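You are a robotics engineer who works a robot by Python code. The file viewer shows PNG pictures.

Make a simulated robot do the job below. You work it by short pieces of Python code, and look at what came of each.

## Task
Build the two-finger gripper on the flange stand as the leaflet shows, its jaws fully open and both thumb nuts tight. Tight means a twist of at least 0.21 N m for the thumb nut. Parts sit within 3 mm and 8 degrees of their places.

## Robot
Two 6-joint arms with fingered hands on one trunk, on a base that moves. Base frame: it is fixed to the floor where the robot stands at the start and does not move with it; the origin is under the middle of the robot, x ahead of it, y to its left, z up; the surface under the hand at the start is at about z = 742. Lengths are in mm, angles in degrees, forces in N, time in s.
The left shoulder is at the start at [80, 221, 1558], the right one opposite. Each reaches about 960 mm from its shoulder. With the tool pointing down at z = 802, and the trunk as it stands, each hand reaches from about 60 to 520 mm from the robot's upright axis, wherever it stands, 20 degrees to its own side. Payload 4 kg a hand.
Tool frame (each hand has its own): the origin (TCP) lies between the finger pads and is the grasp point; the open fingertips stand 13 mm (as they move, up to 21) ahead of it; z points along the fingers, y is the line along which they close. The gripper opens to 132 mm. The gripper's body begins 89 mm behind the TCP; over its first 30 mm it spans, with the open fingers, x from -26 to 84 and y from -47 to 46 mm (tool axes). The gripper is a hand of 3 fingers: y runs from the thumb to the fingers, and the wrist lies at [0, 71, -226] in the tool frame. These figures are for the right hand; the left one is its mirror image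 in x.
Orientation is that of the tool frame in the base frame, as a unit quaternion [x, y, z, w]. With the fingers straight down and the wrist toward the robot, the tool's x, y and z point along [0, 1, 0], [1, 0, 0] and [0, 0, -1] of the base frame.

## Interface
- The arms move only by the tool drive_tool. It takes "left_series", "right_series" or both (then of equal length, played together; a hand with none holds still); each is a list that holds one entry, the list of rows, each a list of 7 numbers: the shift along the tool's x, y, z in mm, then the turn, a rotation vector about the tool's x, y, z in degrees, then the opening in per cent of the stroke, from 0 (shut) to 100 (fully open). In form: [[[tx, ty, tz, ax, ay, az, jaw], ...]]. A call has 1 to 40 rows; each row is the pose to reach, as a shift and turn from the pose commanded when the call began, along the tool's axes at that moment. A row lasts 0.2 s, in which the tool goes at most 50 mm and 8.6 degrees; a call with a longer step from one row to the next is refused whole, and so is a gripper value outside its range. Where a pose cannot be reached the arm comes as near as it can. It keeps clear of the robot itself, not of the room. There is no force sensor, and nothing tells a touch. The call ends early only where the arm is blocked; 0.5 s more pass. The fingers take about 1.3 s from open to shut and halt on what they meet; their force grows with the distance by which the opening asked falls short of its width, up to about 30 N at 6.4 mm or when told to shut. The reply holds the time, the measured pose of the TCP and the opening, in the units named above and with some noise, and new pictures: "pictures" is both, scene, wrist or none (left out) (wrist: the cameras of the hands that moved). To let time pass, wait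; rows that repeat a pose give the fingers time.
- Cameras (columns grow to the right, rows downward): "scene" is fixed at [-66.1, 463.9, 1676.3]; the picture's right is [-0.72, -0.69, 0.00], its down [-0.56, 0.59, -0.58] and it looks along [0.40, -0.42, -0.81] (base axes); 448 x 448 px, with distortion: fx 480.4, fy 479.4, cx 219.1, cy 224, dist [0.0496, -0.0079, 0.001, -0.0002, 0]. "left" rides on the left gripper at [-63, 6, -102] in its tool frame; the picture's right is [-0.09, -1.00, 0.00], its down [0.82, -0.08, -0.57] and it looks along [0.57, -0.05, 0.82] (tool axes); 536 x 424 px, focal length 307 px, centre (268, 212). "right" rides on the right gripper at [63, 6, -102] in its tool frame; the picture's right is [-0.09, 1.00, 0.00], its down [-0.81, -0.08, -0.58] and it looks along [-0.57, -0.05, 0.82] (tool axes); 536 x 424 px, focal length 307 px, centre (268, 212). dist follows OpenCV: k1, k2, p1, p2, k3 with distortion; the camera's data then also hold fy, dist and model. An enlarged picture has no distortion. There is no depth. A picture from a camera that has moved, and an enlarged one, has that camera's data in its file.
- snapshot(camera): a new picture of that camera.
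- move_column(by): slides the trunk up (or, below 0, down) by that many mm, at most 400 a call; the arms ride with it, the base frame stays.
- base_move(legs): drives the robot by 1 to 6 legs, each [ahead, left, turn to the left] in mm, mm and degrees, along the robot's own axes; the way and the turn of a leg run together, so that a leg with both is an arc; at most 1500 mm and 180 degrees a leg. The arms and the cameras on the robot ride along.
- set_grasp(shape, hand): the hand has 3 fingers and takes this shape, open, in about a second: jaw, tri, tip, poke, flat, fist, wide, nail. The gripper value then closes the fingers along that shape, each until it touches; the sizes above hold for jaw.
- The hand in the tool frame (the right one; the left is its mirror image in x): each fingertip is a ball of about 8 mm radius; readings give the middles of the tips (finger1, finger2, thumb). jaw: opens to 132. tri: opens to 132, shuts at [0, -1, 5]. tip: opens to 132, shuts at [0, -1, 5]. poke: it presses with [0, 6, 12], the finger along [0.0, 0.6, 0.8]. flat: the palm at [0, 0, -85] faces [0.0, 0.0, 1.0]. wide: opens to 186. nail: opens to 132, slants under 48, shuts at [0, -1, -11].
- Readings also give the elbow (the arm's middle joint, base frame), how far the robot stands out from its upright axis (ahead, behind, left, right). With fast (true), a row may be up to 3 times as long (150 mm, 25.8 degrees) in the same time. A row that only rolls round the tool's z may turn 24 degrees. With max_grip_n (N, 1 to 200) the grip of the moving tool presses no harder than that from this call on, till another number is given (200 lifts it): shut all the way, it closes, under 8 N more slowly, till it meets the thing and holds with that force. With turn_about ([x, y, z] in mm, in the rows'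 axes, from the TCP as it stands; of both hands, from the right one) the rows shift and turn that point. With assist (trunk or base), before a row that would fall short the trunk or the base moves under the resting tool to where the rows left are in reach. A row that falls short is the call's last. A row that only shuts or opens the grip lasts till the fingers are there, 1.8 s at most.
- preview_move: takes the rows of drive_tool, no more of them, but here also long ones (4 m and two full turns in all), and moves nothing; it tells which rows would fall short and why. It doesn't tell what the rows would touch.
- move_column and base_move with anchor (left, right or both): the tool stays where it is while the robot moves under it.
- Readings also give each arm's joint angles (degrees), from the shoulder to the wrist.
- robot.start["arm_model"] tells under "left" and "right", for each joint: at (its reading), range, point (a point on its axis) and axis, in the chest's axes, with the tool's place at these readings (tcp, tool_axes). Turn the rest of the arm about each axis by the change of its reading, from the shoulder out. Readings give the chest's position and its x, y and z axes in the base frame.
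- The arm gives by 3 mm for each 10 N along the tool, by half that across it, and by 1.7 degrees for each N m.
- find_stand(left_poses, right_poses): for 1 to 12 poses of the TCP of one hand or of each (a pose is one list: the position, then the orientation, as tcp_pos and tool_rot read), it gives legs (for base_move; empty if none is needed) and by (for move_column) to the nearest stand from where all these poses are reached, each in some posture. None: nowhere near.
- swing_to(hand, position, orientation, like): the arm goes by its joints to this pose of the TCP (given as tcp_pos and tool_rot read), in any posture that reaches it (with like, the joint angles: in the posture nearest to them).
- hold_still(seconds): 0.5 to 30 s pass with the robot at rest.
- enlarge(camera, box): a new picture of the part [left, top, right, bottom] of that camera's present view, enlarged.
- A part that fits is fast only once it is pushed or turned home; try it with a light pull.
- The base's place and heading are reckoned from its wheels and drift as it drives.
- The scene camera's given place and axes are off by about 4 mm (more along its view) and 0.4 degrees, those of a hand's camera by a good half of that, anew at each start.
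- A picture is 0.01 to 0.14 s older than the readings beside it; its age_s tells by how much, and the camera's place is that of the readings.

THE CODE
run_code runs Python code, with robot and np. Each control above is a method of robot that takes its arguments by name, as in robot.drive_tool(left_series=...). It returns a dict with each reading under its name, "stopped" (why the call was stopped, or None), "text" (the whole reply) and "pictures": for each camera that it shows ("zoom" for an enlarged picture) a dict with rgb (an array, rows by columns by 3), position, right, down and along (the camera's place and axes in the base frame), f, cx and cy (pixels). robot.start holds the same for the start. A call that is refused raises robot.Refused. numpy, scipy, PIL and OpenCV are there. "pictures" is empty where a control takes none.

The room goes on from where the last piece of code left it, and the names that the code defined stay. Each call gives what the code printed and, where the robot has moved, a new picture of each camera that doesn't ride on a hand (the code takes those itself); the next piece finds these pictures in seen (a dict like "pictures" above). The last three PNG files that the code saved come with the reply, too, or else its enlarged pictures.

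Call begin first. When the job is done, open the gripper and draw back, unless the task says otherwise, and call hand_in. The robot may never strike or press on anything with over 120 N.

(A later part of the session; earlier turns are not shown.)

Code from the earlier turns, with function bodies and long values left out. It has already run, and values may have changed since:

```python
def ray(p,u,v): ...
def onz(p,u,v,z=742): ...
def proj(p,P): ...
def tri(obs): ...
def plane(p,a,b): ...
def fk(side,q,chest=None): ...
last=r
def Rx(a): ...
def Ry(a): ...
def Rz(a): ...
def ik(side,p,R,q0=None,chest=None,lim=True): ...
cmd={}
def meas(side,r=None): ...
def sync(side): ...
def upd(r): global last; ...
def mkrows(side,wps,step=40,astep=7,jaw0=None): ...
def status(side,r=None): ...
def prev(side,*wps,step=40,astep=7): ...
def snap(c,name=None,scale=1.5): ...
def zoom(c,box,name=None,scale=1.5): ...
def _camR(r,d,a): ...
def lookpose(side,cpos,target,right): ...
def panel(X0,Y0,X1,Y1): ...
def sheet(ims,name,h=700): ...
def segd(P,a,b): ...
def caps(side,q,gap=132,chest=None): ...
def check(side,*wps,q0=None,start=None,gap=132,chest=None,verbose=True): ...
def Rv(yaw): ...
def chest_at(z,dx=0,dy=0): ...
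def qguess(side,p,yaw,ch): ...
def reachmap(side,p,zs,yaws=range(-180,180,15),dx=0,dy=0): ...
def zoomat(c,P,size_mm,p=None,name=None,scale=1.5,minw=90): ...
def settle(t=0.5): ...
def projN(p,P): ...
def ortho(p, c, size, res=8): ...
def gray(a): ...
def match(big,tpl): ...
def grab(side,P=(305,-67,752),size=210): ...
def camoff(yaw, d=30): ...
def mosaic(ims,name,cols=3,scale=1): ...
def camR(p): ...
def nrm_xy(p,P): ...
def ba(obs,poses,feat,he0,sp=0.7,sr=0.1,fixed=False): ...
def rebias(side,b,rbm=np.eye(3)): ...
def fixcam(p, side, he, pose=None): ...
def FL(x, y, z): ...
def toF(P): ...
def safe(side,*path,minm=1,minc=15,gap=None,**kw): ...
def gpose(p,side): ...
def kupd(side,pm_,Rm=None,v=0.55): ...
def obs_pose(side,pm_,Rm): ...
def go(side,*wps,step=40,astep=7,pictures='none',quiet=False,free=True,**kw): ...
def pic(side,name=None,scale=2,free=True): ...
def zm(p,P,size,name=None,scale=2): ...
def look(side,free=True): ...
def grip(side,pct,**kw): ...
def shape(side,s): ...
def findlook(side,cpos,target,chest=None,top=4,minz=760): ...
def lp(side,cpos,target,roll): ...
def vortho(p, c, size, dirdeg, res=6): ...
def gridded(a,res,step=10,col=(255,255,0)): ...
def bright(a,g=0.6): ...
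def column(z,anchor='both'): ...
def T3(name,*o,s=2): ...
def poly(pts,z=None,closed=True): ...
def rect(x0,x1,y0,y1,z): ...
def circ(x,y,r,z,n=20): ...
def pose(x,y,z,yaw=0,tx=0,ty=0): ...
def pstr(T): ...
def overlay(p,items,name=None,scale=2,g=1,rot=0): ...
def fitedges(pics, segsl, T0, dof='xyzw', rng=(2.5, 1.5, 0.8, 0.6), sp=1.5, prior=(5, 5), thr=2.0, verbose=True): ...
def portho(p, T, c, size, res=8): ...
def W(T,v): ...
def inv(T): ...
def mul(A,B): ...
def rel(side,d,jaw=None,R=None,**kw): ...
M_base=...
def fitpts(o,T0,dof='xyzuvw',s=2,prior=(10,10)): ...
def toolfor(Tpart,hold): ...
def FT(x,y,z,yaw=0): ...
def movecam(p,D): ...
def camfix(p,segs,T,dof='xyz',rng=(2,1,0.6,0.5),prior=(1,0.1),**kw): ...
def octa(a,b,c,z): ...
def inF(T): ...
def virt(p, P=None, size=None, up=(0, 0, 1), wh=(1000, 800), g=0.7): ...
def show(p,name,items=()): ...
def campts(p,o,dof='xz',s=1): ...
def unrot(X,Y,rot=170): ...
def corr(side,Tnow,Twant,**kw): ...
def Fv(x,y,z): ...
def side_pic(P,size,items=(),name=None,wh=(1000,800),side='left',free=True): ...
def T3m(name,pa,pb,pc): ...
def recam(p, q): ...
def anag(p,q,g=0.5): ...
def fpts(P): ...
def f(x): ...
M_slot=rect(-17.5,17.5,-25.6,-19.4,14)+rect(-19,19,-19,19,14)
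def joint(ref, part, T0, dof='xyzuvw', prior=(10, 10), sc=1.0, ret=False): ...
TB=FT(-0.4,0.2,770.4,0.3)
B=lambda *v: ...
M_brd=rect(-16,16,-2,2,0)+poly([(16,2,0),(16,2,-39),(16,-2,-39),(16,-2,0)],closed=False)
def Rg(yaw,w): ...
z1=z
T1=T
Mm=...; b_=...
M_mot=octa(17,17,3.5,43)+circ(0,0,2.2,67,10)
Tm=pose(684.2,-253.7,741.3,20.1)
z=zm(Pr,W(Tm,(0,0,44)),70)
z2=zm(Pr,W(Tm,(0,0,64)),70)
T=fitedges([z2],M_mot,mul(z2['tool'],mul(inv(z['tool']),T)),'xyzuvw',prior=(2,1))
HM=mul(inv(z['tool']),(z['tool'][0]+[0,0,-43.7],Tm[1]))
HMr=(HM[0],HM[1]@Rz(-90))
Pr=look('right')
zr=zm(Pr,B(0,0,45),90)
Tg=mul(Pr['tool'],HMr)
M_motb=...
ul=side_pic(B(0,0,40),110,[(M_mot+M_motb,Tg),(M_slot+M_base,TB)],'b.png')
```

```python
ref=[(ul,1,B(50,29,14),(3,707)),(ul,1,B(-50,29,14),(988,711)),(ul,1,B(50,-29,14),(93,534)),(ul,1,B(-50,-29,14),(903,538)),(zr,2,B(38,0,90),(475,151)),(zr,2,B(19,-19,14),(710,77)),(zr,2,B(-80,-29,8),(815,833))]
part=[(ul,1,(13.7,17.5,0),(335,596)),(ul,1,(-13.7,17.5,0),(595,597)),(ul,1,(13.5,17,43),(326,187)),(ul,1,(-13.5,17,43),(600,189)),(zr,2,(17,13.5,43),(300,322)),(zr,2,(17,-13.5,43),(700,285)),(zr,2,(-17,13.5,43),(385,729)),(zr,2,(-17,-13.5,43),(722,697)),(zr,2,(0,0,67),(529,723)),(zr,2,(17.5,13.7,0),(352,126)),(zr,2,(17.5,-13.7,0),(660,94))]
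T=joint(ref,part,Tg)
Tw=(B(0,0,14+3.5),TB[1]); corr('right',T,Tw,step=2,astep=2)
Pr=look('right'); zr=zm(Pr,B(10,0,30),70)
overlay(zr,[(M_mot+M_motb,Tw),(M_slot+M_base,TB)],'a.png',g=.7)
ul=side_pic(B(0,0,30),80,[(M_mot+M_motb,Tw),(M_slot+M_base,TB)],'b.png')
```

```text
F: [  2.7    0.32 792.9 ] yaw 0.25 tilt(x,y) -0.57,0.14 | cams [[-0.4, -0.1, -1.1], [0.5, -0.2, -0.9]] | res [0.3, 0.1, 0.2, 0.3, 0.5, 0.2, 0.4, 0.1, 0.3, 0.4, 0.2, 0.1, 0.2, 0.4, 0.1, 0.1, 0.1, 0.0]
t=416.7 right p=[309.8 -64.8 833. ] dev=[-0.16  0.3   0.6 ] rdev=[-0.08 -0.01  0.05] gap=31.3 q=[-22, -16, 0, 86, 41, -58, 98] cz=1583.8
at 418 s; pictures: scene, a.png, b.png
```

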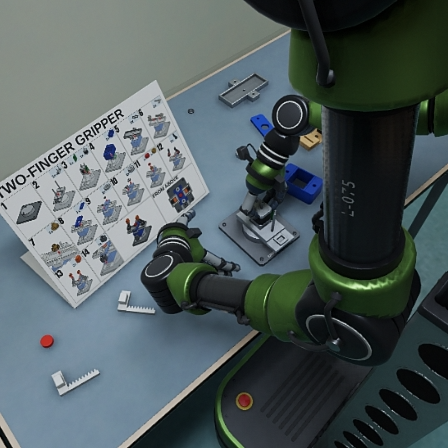

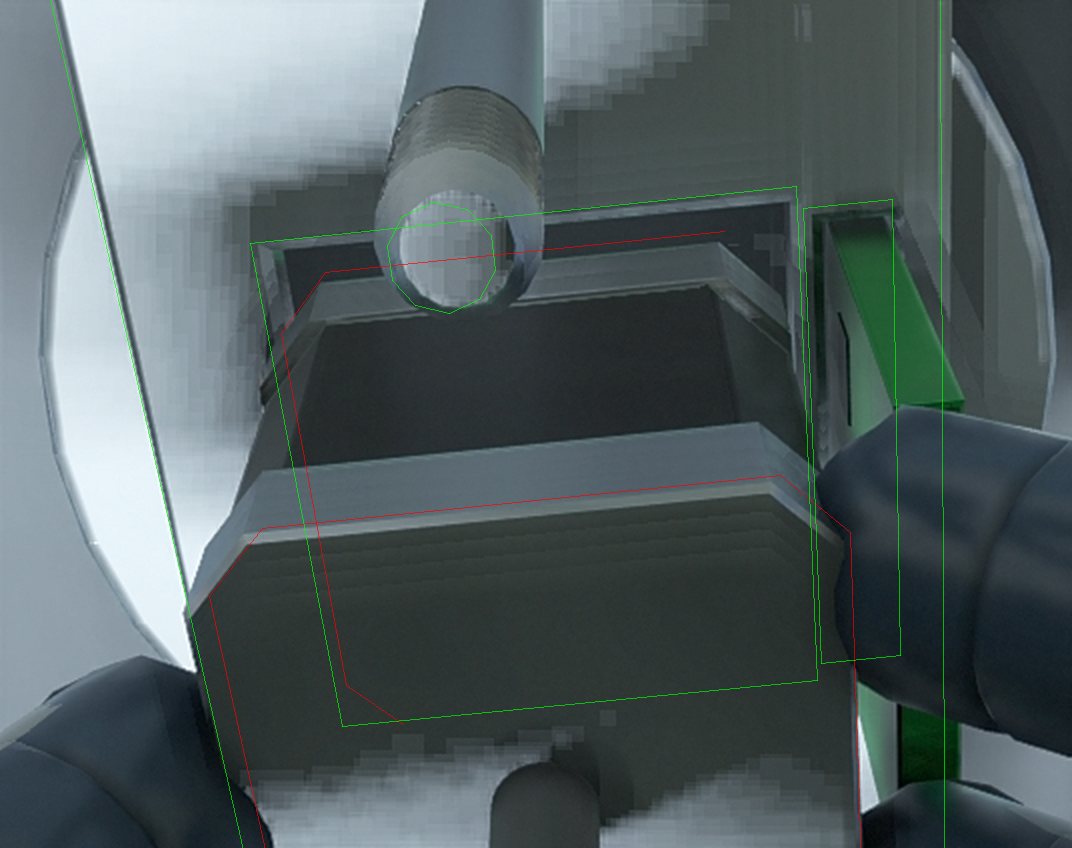

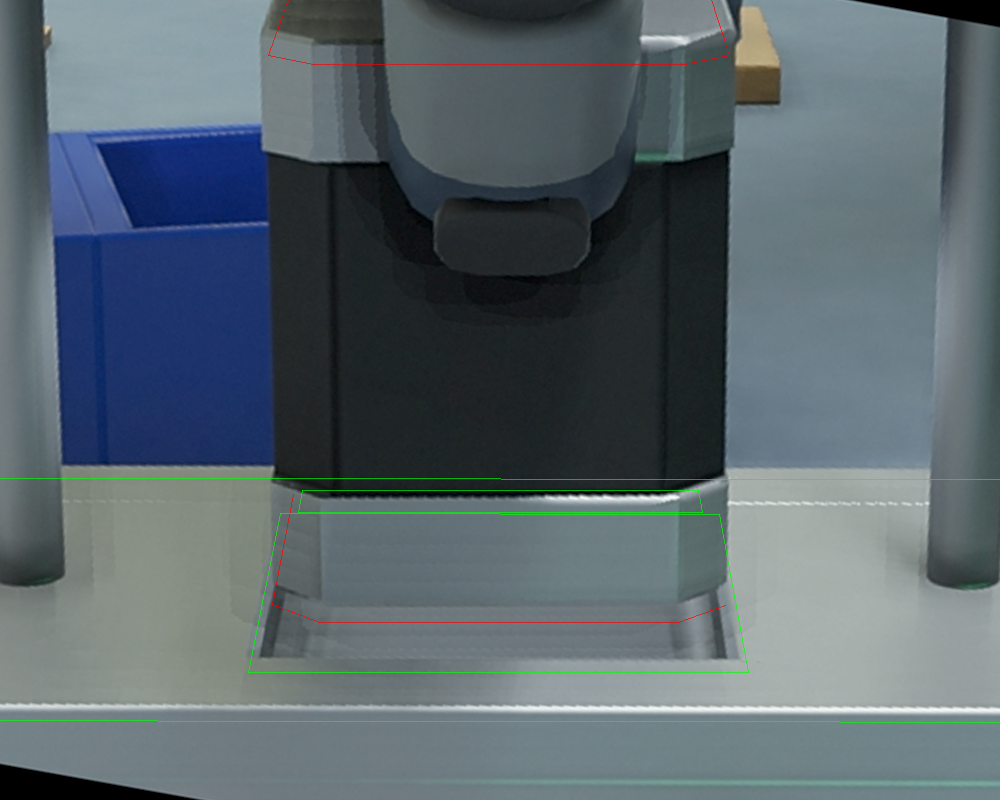

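```python
rel('right',Fv(0.3,-0.7,0),quiet=True)
rel('right',[0,0,-5.5],step=1,free=False)
u1=side_pic(B(0,0,30),80,wh=(700,600)); Pr=look('right',free=False); zr=zm(Pr,B(10,0,30),70)
mosaic([overlay(u1,[(M_slot+M_base,TB)],scale=1),overlay(zr,[],scale=1.4,g=.7)],'a.png'); print(last['right_fingertips'])
```

```text
t=419.7 right p=[309.8 -64.3 832. ] dev=[-0.28  1.07  4.45] rdev=[-0.16 -0.02 -0.07] gap=31.9 q=[-23, -16, 0, 86, 41, -57, 98] cz=1584.4
[[11.5, 19.8, 3.1], [-12.9, 19.4, 3.3], [0.6, -25.2, 3.5]]
at 421 s; pictures: scene, a.png
```

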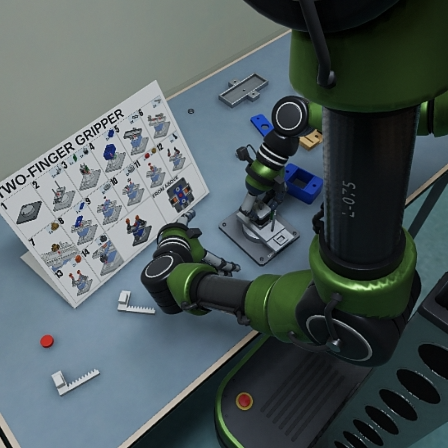

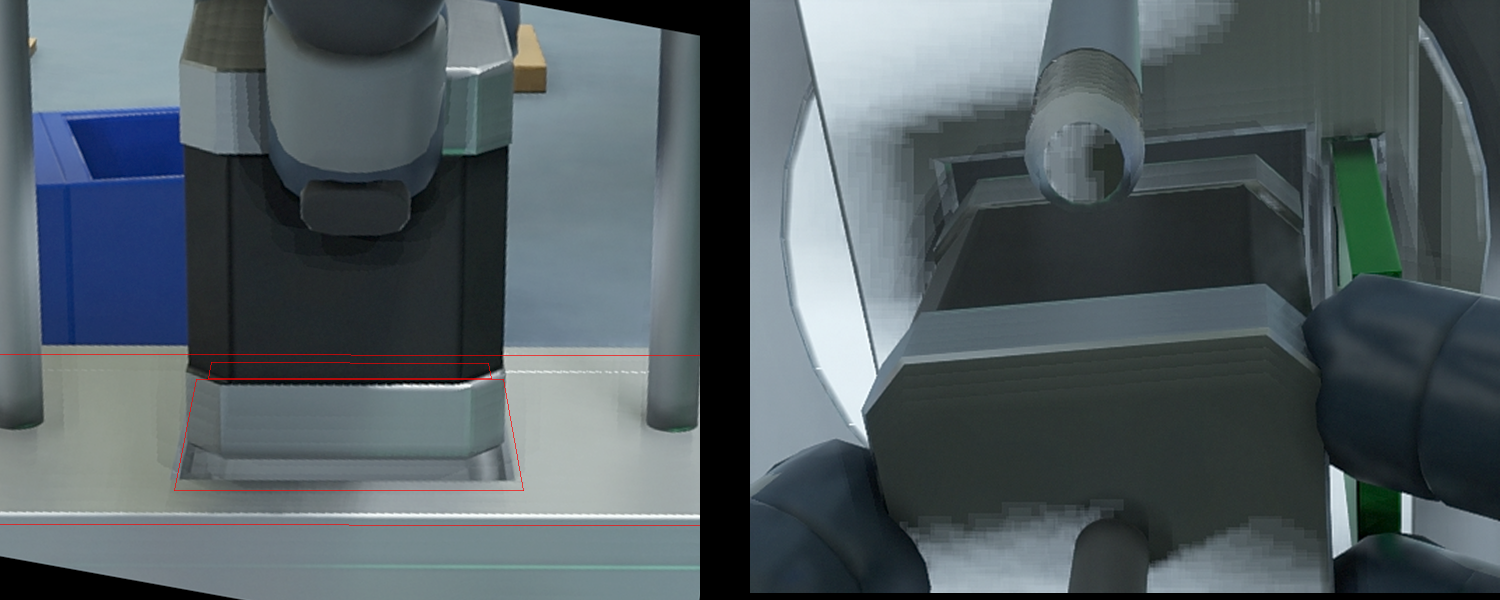

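```python
rel('right',[0,0,5],step=1.5,free=False)
Pr=look('right'); zr=zm(Pr,B(3,0,42),85)
Tw=(B(0,0,14+3.5),TB[1])
overlay(zr,[(M_mot+M_motb,Tw),(M_slot+M_base,TB)],'a.png',g=.7)
ul=side_pic(B(0,0,36),110,[(M_mot+M_motb,Tw),(M_slot+M_base,TB)],'b.png'); print(last['right_fingertips'])
```

```text
t=421.8 right p=[308.  -65.4 833.1] dev=[-2.08 -0.03  0.55] rdev=[-0.04  0.1   0.05] gap=31.6 q=[-22, -16, 0, 86, 41, -58, 98] cz=1584.1
[[11.2, 21.6, 4.9], [-12.3, 21.5, 4.0], [0.6, -25.2, 3.5]]
at 423 s; pictures: scene, a.png, b.png
```

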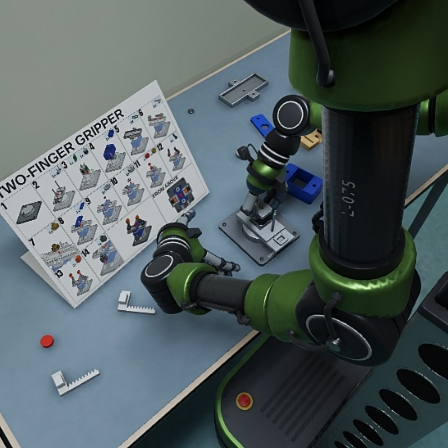

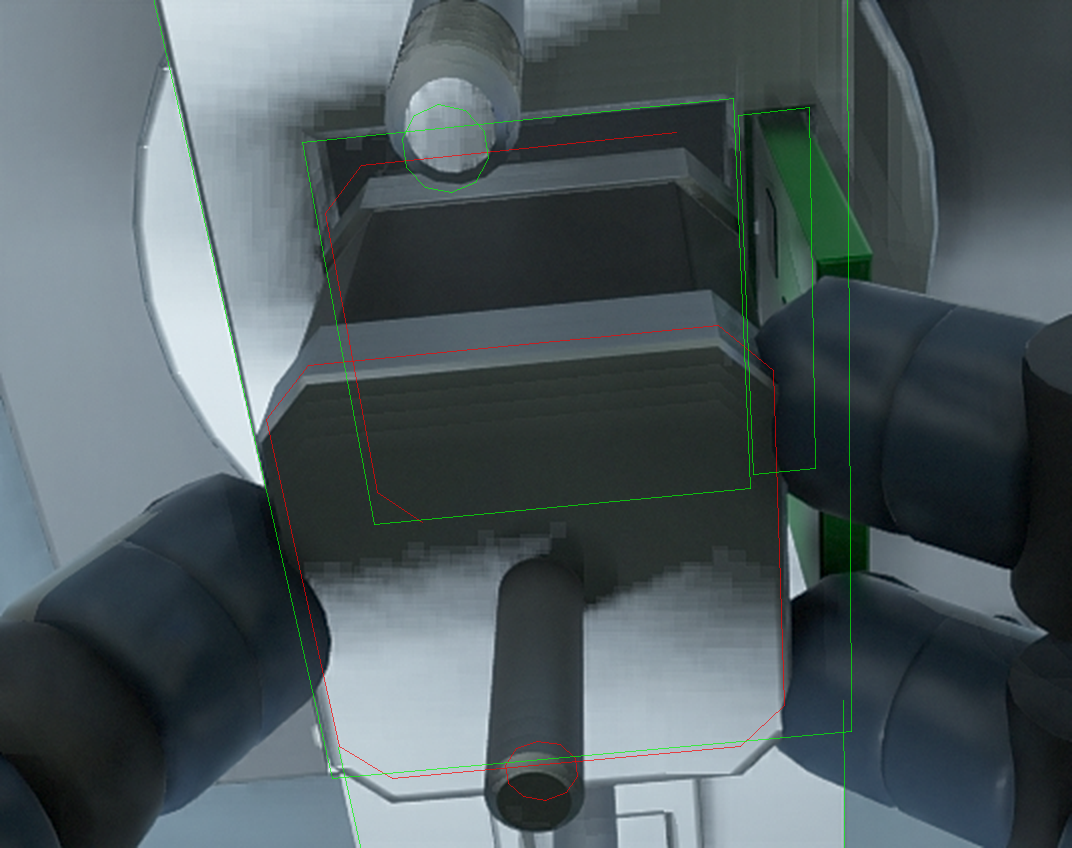

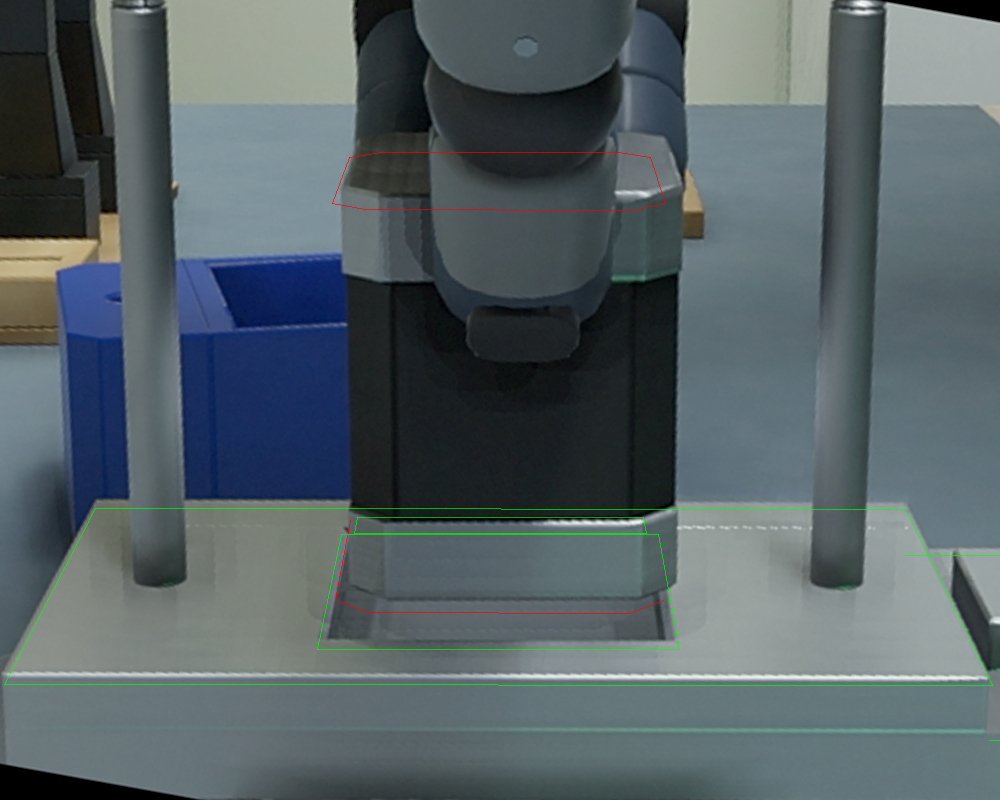

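```python
ref=[(ul,1,B(50,29,14),(4,675)),(ul,1,B(-50,29,14),(989,679)),(ul,1,B(50,-29,14),(95,501)),(ul,1,B(-50,-29,14),(906,503)),(zr,2,B(38,0,90),(448,121)),(zr,2,B(19,-19,14),(733,96)),(zr,2,B(19,19,14),(303,136))]
part=[(ul,1,(13.7,17.5,0),(385,597)),(ul,1,(-13.7,17.5,0),(642,597)),(ul,1,(13.5,17,43),(378,197)),(ul,1,(-13.5,17,43),(649,197)),(zr,2,(17,13.5,43),(306,385)),(zr,2,(17,-13.5,43),(718,348)),(zr,2,(-17,13.5,43),(393,800)),(zr,2,(-17,-13.5,43),(735,772)),(zr,2,(0,0,67),(534,800)),(zr,2,(17.5,13.7,0),(369,179)),(zr,2,(17.5,-13.7,0),(684,148))]
T=joint(ref,part,Tw); print(mul(inv(TB),T)[0])
Tw=(B(0,0,14+3.2),TB[1]); corr('right',T,Tw,step=2,astep=2)
Pr=look('right'); zr=zm(Pr,B(10,0,25),60)
ul=side_pic(B(0,0,22),60,wh=(760,600))
mosaic([overlay(ul,[(M_motb,Tw),(M_slot+M_base,TB)],scale=1),overlay(zr,[(M_motb,Tw),(M_slot+M_base,TB)],scale=1.5,g=.7)],'a.png')
```

```text
F: [ -2.    -0.22 788.92] yaw 0.32 tilt(x,y) -1.03,-0.03 | cams [[-0.1, 0.6, -0.7], [-0.7, 0.2, -0.3]] | res [0.1, 0.2, 0.1, 0.2, 0.7, 0.4, 0.1, 0.2, 0.1, 0.2, 0.2, 0.1, 0.1, 0.2, 0.5, 0.1, 0.1, 0.1]
[-1.6  -0.41 18.52]
t=423.6 right p=[309.3 -65.6 833. ] dev=[-1.81  0.38  1.4 ] rdev=[-0.16  0.21 -0.04] gap=31.3 q=[-21, -16, 0, 86, 42, -58, 97] cz=1584.7
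at 425 s; pictures: scene, a.png
```

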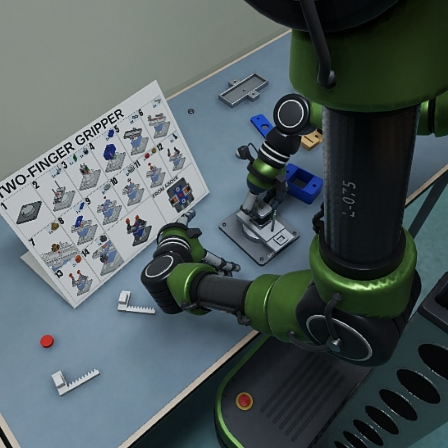

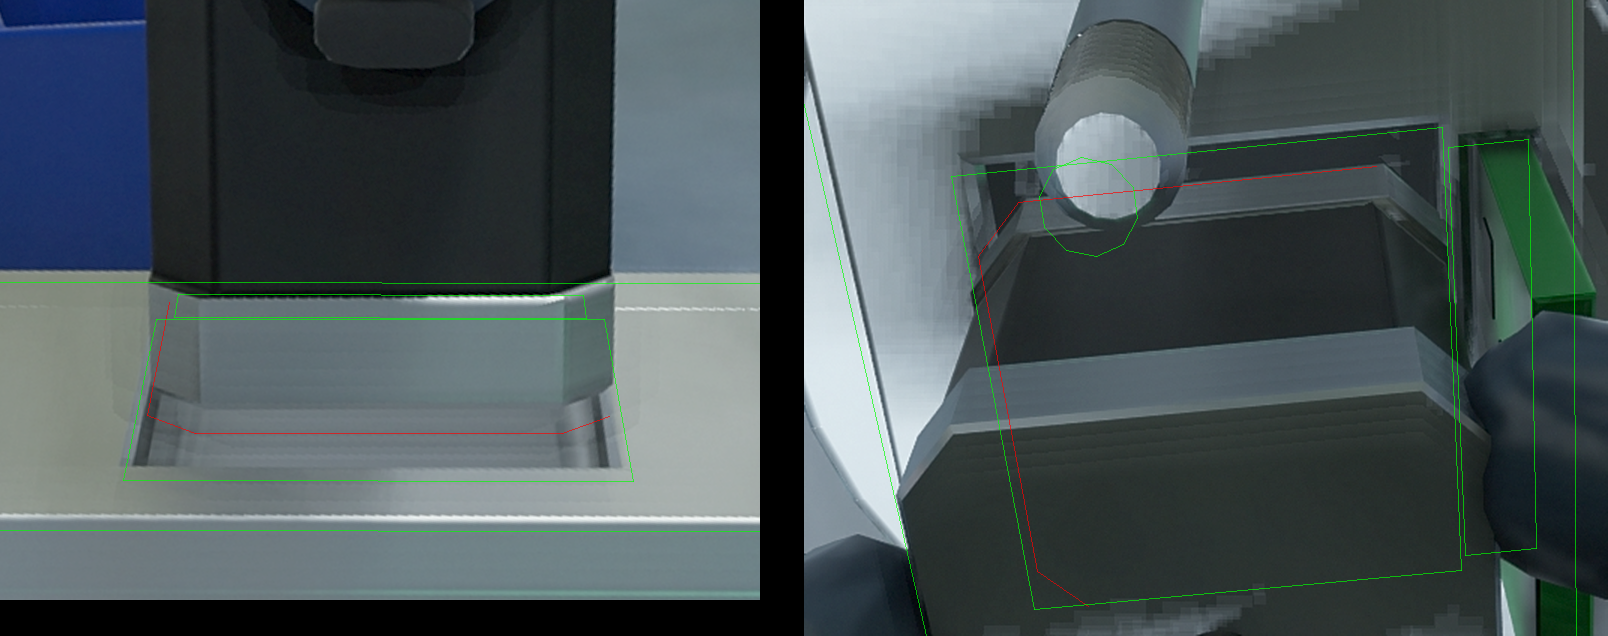

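```python
rel('right',Fv(1.0,0.1,0.3),free=False)
ims=[]
u=side_pic(B(0,0,28),70,wh=(560,560)); ims.append(u['rgb'])
for n in (6,2):
    grip('right',0,max_grip_n=n); settle(1.0)
    u=side_pic(B(0,0,28),70,wh=(560,560)); ims.append(u['rgb'])
mosaic(ims,'a.png')
```

```text
t=425.1 right p=[310.4 -65.1 833.3] dev=[-1.24  1.03  1.12] rdev=[-0.1   0.05 -0.03] gap=31.3 q=[-21, -16, 0, 86, 42, -58, 97] cz=1584.6
 grip 0 gap 31.3 [[11.2, 21.6, 4.9], [-12.3, 21.5, 4.0], [0.6, -25.2, 3.5]] 
 grip 0 gap 31.2 [[11.7, 22.7, 5.0], [-12.1, 21.7, 4.8], [-0.1, -26.7, 5.4]]
at 430 s; pictures: scene, a.png
```

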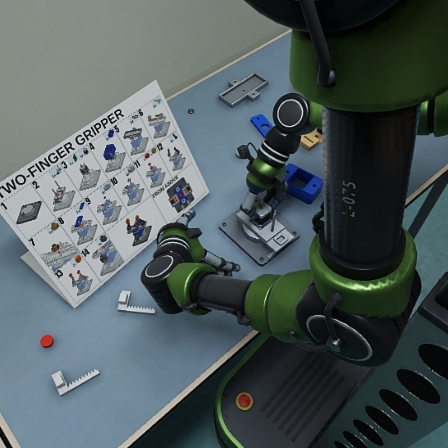

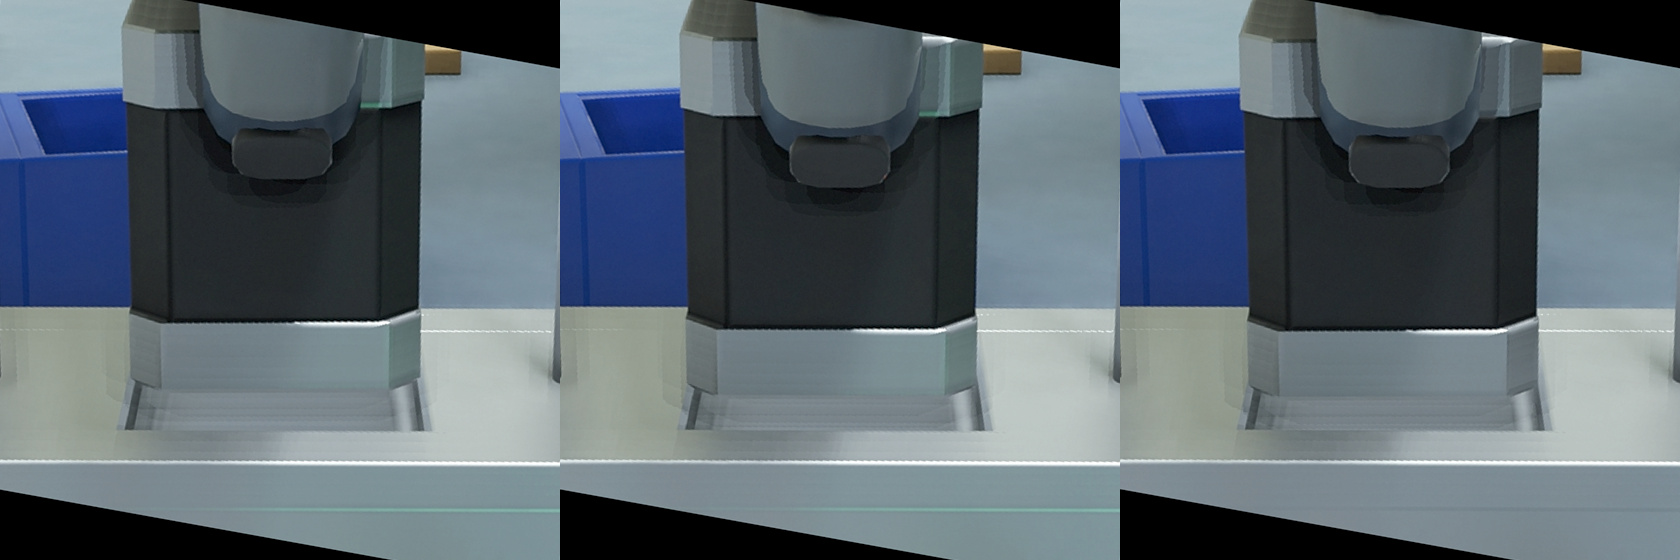

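```python
Pr=look('right',free=False); zr=zm(Pr,B(10,0,25),60)
overlay(zr,[(M_motb,Tw),(M_slot+M_base,TB)],'a.png',g=.7);
```

```text
at 430 s; pictures: scene, a.png
```

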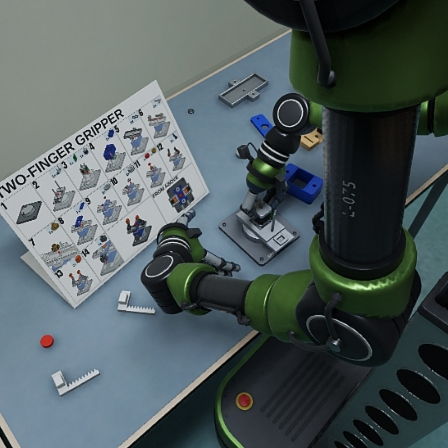

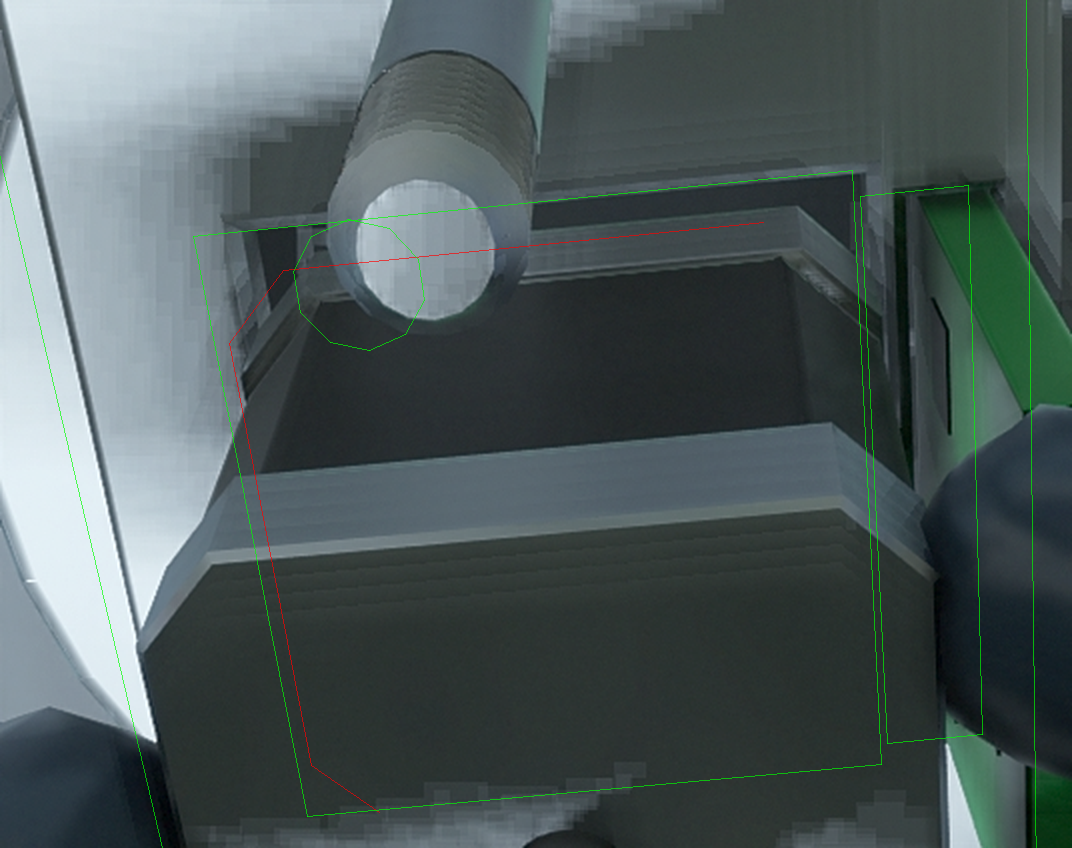

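```python
grip('right',28,max_grip_n=1); settle(0.5)
u=side_pic(B(0,0,30),80,wh=(700,620))
grip('right',36,max_grip_n=25); rel('right',[0,0,45],step=12)
Pr=look('right'); zr=zm(Pr,B(0,0,35),100)
Ts=(B(0,0,8),TB[1])
mosaic([overlay(u,[(M_mot+M_motb,Ts),(M_slot+M_base,TB)],scale=1),overlay(zr,[(M_mot,Ts),(M_slot+M_base,TB)],scale=1.5,g=.7)],'a.png')
```

```text
grip 28 gap 36.1 [[12.2, 24.1, 5.3], [-12.4, 23.4, 3.9], [-0.2, -28.0, 4.9]] 
 grip 36 gap 48.3 [[11.7, 32.1, 4.3], [-11.7, 31.6, 5.5], [-0.3, -33.2, 4.3]] 
t=435.2 right p=[309.1 -64.4 876.8] dev=[-2.54  1.73 -0.38] rdev=[0.01 0.05 0.09] gap=48.3 q=[-21, -19, 0, 96, 40, -64, 102] cz=1583.9
at 436 s; pictures: scene, a.png
```

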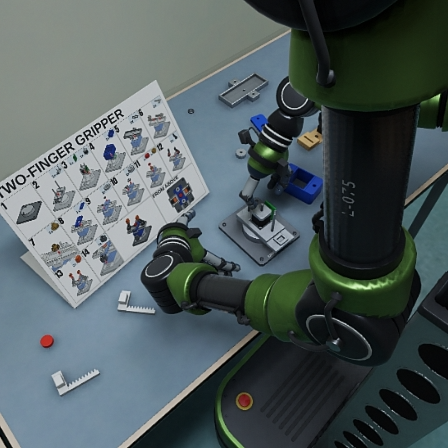

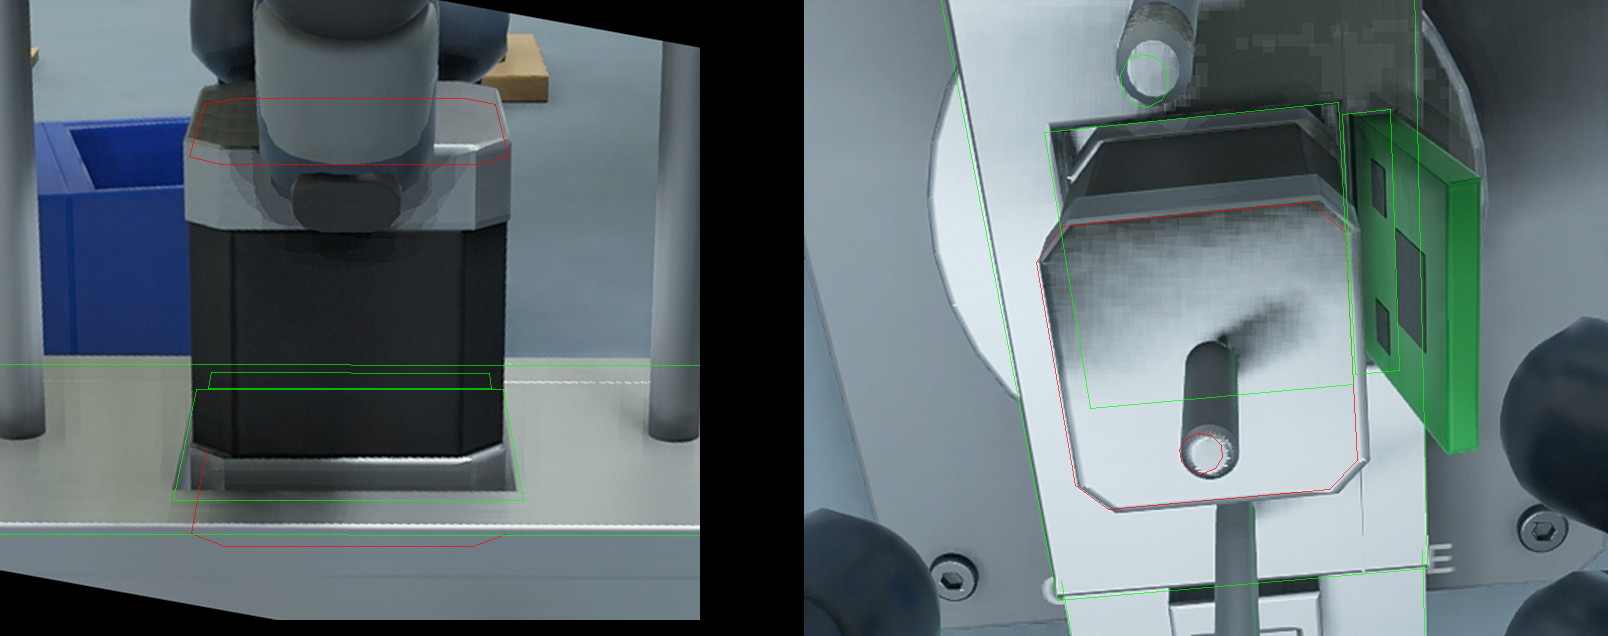

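```python
zr2=camfix(zr,M_slot+M_base,TB,'xy')
Tb_=fitpts([(zr2,(16,2,0),(1448-804,180)),(zr2,(16,-2,0),(1479-804,178)),(zr2,(-16,2,0),(1448-804,453)),(zr2,(-16,-2,0),(1478-804,450))],(B(0,-22.55,47),TB[1]),'xyw',s=1.5)
print('board top in base frame',mul(inv(TB),Tb_)[0])
r=safe('right',([315,-75,905],None),lookpose('right',np.array([400,-235,1010.]),[330,-243,770],[0,-1,0]))
H1=look('right'); h1=zm(H1,[327,-240,775],170,'a.png')
r=safe('right',([330,-240,860],Rv(-60)))
H2=look('right'); h2=zm(H2,[327,-240,775],170,'b.png')
```

```text
camfix [-0.79  0.44  0.  ] [0. 0. 0.]
pts [308.42 -94.09 817.4 ] yaw -5.08 tilt(x,y) -0.00,0.00 res [0.36 0.33 0.25 0.2 ]
board top in base frame [ -0.07 -29.83  47.  ]
t=437.4 right p=[ 375.3 -238.2  891. ] dev=[ 2.06  0.2  -2.03] rdev=[ 0.42 -0.02  0.11] gap=48.5 q=[20, -19, 0, 96, 41, -83, 50] cz=1584.0
t=439.4 right p=[ 327.7 -239.   862. ] dev=[-2.3  1.   2. ] rdev=[ 0.    0.   -0.09] gap=48.5 q=[16, -10, 0, 86, 28, -105, 44] cz=1585.0
at 440 s; pictures: scene, a.png, b.png
```

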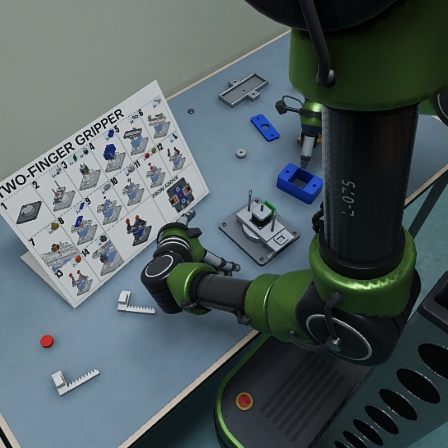

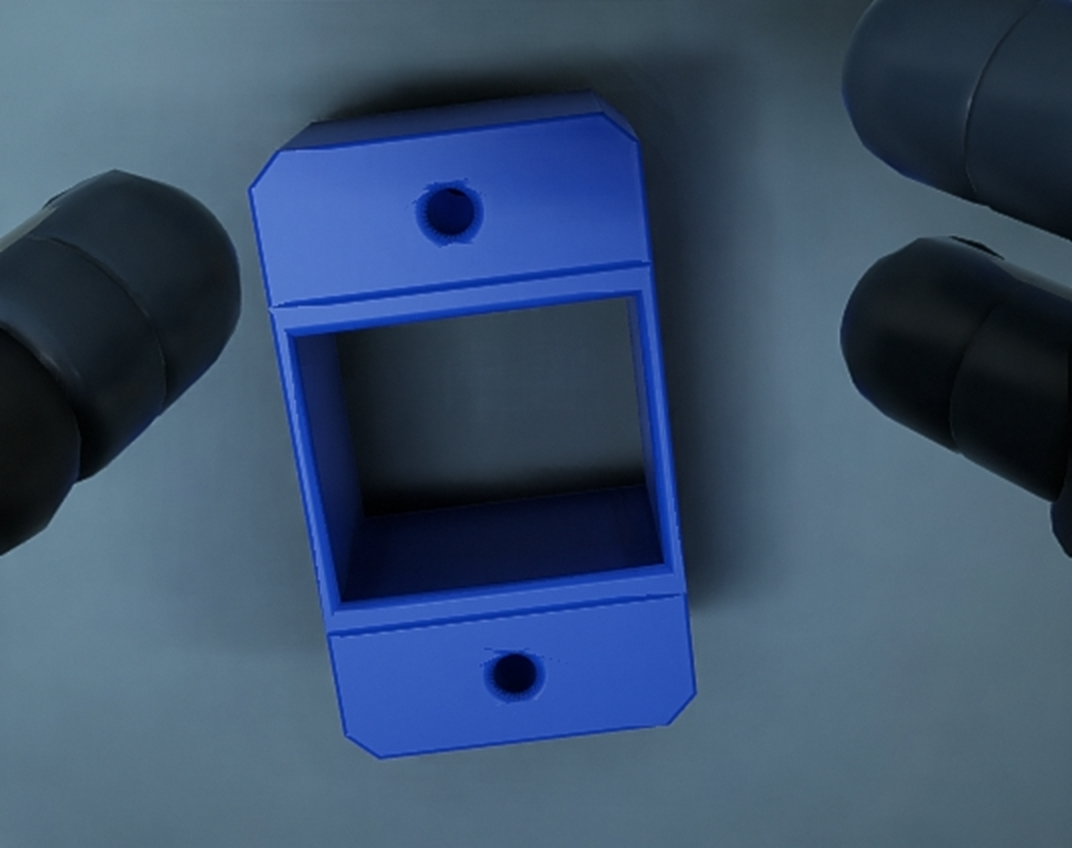

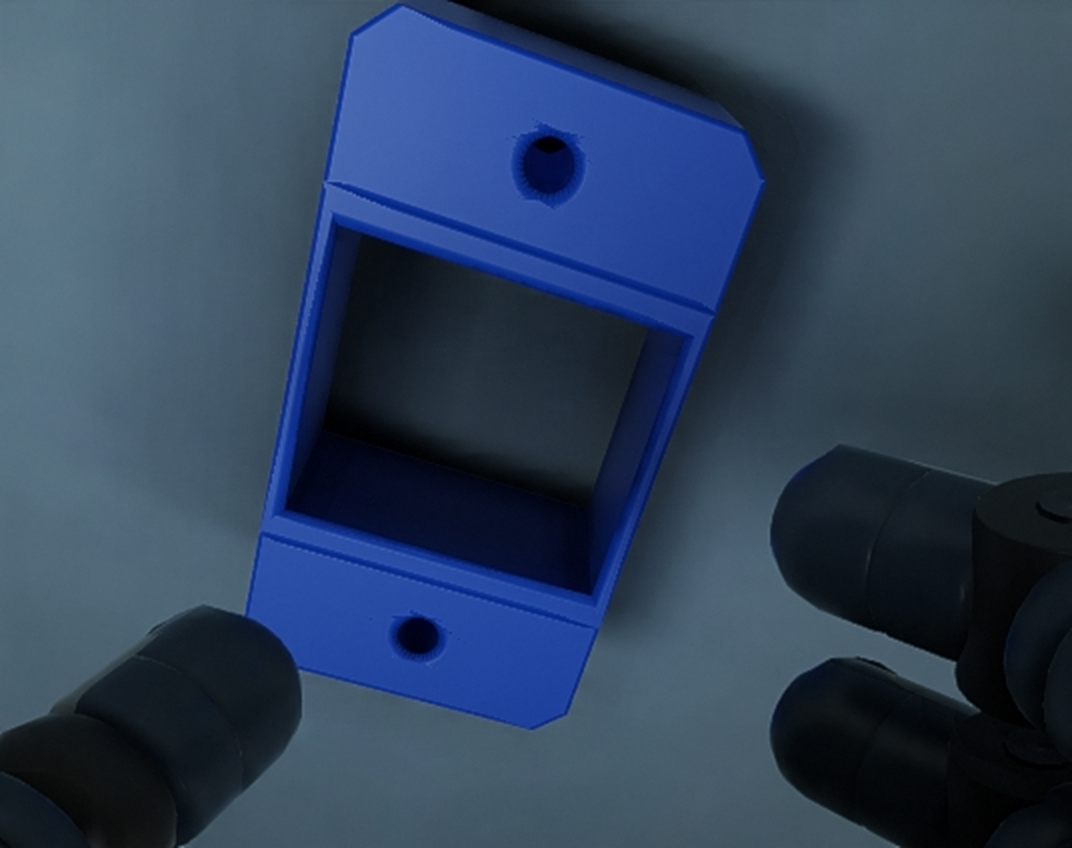

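```python
r=safe('right',([315,-110,900],Rv(-94.7),55),(B(0,-5,125),None),(B(0,-5,60),None),step=25)
Pr=look('right'); Pr2=camfix(Pr,M_slot+M_base,TB,'xy'); print('tcp in B',mul(inv(TB),Pr2['tool'])[0],last['right_finger_gap'],last['right_fingertips'])
overlay(Pr2,[(M_mot,Ts),(M_slot+M_base,TB),(M_brd,(B(0,-22.55,47),TB[1]))],'a.png',g=.7);
```

```text
t=442.7 right p=[311.  -71.1 833.6] dev=[ 0.49 -1.75  3.2 ] rdev=[ 0.11 -0.12 -0.11] gap=72.1 q=[-20, -16, 0, 85, 43, -58, 94] cz=1585.0
camfix [1.01 0.94 0.  ] [0. 0. 0.]
tcp in B [ 1.83 -5.83 61.1 ] 72.1 [[12.0, 44.3, 4.4], [-12.2, 44.0, 5.1], [0.4, -45.5, 3.5]]
at 443 s; pictures: scene, a.png
```

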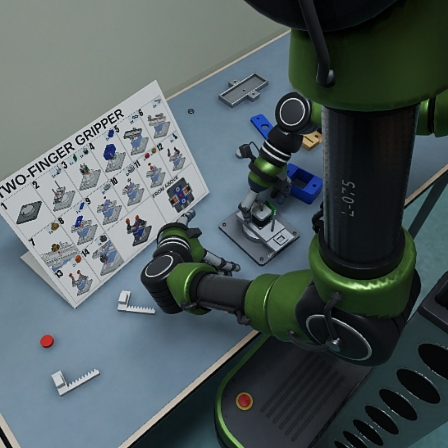

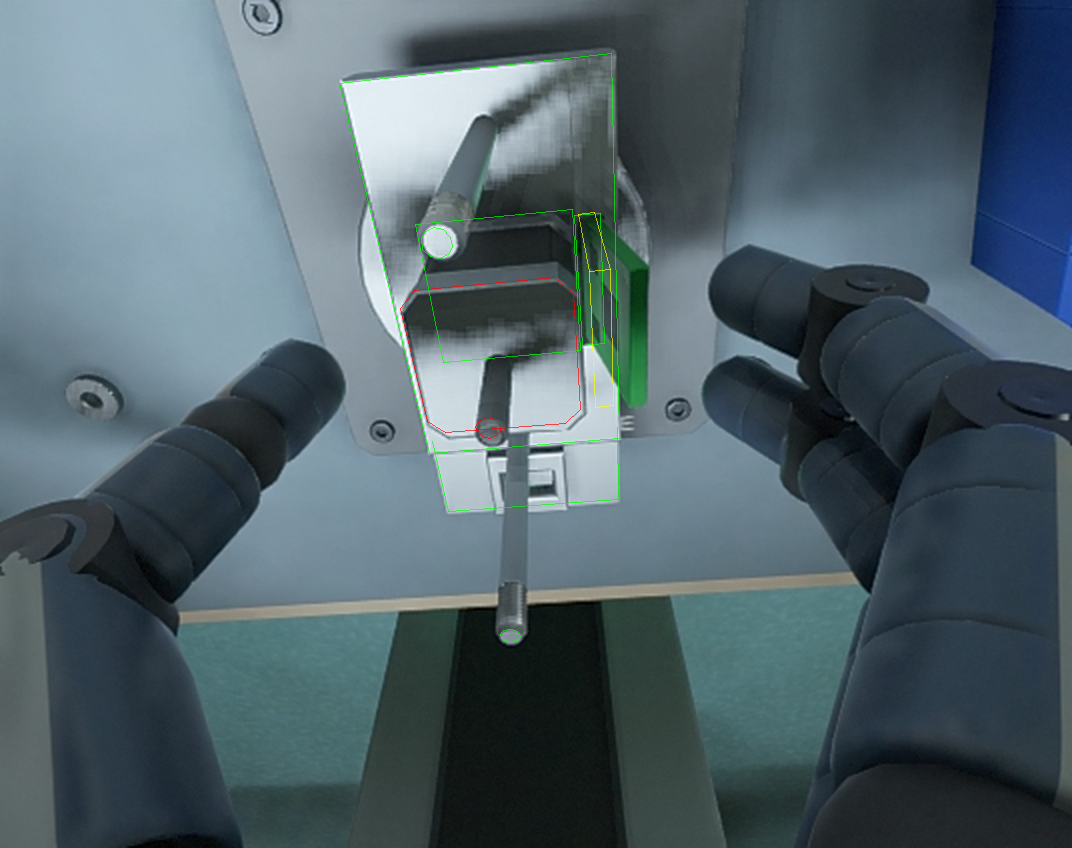

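```python
rel('right',Fv(-1.5,5,-14),step=6,quiet=True)
rel('right',Fv(0,12.8,0),step=2,free=False)
Pr=look('right',free=False); z1=zm(Pr,B(0,-20,40),70)
rel('right',Fv(0,-10,0),step=2.5,quiet=True); rel('right',[0,0,12],step=6,quiet=True)
Pr=look('right'); Pr2=camfix(Pr,M_slot+M_base,TB,'xy'); z2=zm(Pr2,B(0,-20,40),70)
mosaic([overlay(z1,[],scale=1.5,g=.7),overlay(z2,[(M_mot,Ts),(M_slot+M_base,TB),(M_brd,(B(0,-22.55,47),TB[1]))],scale=1.5,g=.7)],'a.png')
```

```text
t=446.0 right p=[310.8 -52.1 816.1] dev=[-0.29  0.82 -1.34] rdev=[ 0.07 -0.06 -0.08] gap=72.1 q=[-24, -14, 0, 81, 44, -54, 96] cz=1585.0
camfix [0.34 0.35 0.  ] [0. 0. 0.]
at 449 s; pictures: scene, a.png
```

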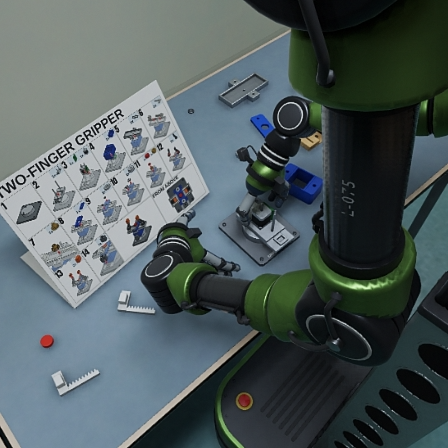

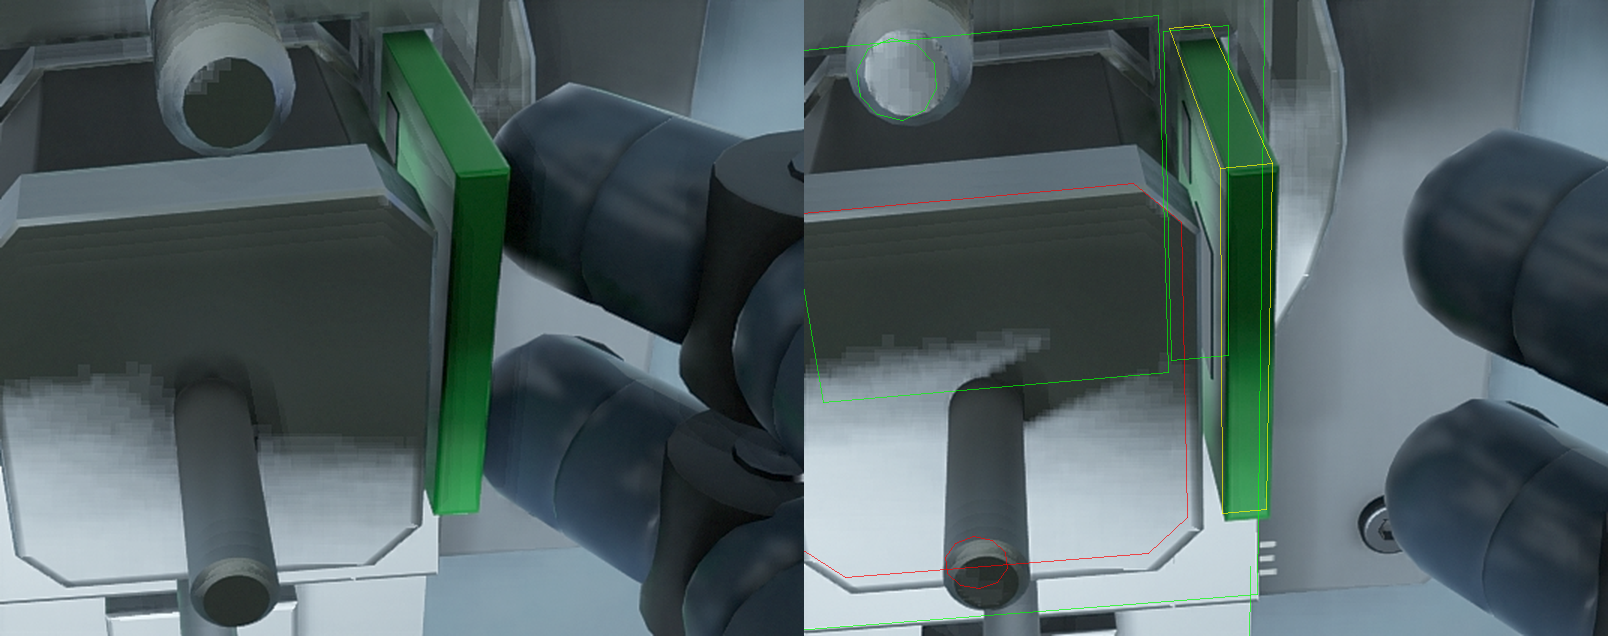

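```python
ha=T3('hole far',(h1,450,212),(h2,548,166)); hb_=T3('hole near',(h1,514,676),(h2,417,638)); T3('corner',(h1,280,151),(h2,401,5)); T3('corner',(h1,667,724),(h2,531,728)); T3('corner',(h1,637,141),(h2,764,181))
yw=np.degrees(np.arctan2(*(ha-hb_)[[1,0]])); print(np.linalg.norm(ha-hb_),yw)
M_hou=octa(50,29,5,0)+rect(-21.3,21.3,-26.7,26.7,0)
Th=pose(*((ha+hb_)/2),yw)
for h in (h1,h2): T=fitedges([h],octa(50,29,5,0),Th,'xyzw')
Th=T
r=safe('right',(cmd['right'][0]+[0,0,70],None),(Th[0]+[0,0,100],Rg(yw-90,58),62),(Th[0]+[0,0,35],None),step=30)
Pr=look('right'); T=fitedges([Pr],octa(50,29,5,0),Th,'xyzw'); Th=T
mosaic([overlay(Pr,[(M_hou+octa(50,29,5,-40),T)],scale=1.6,g=.7),gridded(bright(portho(h1,Th,(0,0,0),112,6),.6),6)],'a.png')
```

```text
hole far [ 361.18 -226.81  776.11] [0.18, 0.18]
hole near [ 283.31 -236.55  775.37] [0.09, 0.09]
corner [ 370.45 -201.68  777.37] [0.28, 0.28]
corner [ 275.08 -262.2   776.68] [0.17, 0.17]
corner [ 372.34 -254.77  778.82] [0.16, 0.16]
78.48378816487548 7.125789312411673
fit [ 323.4  -232.06  780.65] yaw 7.16 tilt(x,y) -0.00,0.00 inliers ['78%']
fit [ 323.72 -231.76  780.32] yaw 7.09 tilt(x,y) -0.00,0.00 inliers ['88%']
t=451.8 right p=[ 323.2 -232.2  813.2] dev=[-0.52 -0.44 -2.12] rdev=[-0.22  0.08  0.33] gap=81.3 q=[17, -12, 0, 79, 35, -86, 58] cz=1585.1
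fit [ 324.31 -232.29  780.83] yaw 7.10 tilt(x,y) -0.00,0.00 inliers ['85%']
at 452 s; pictures: scene, a.png
```

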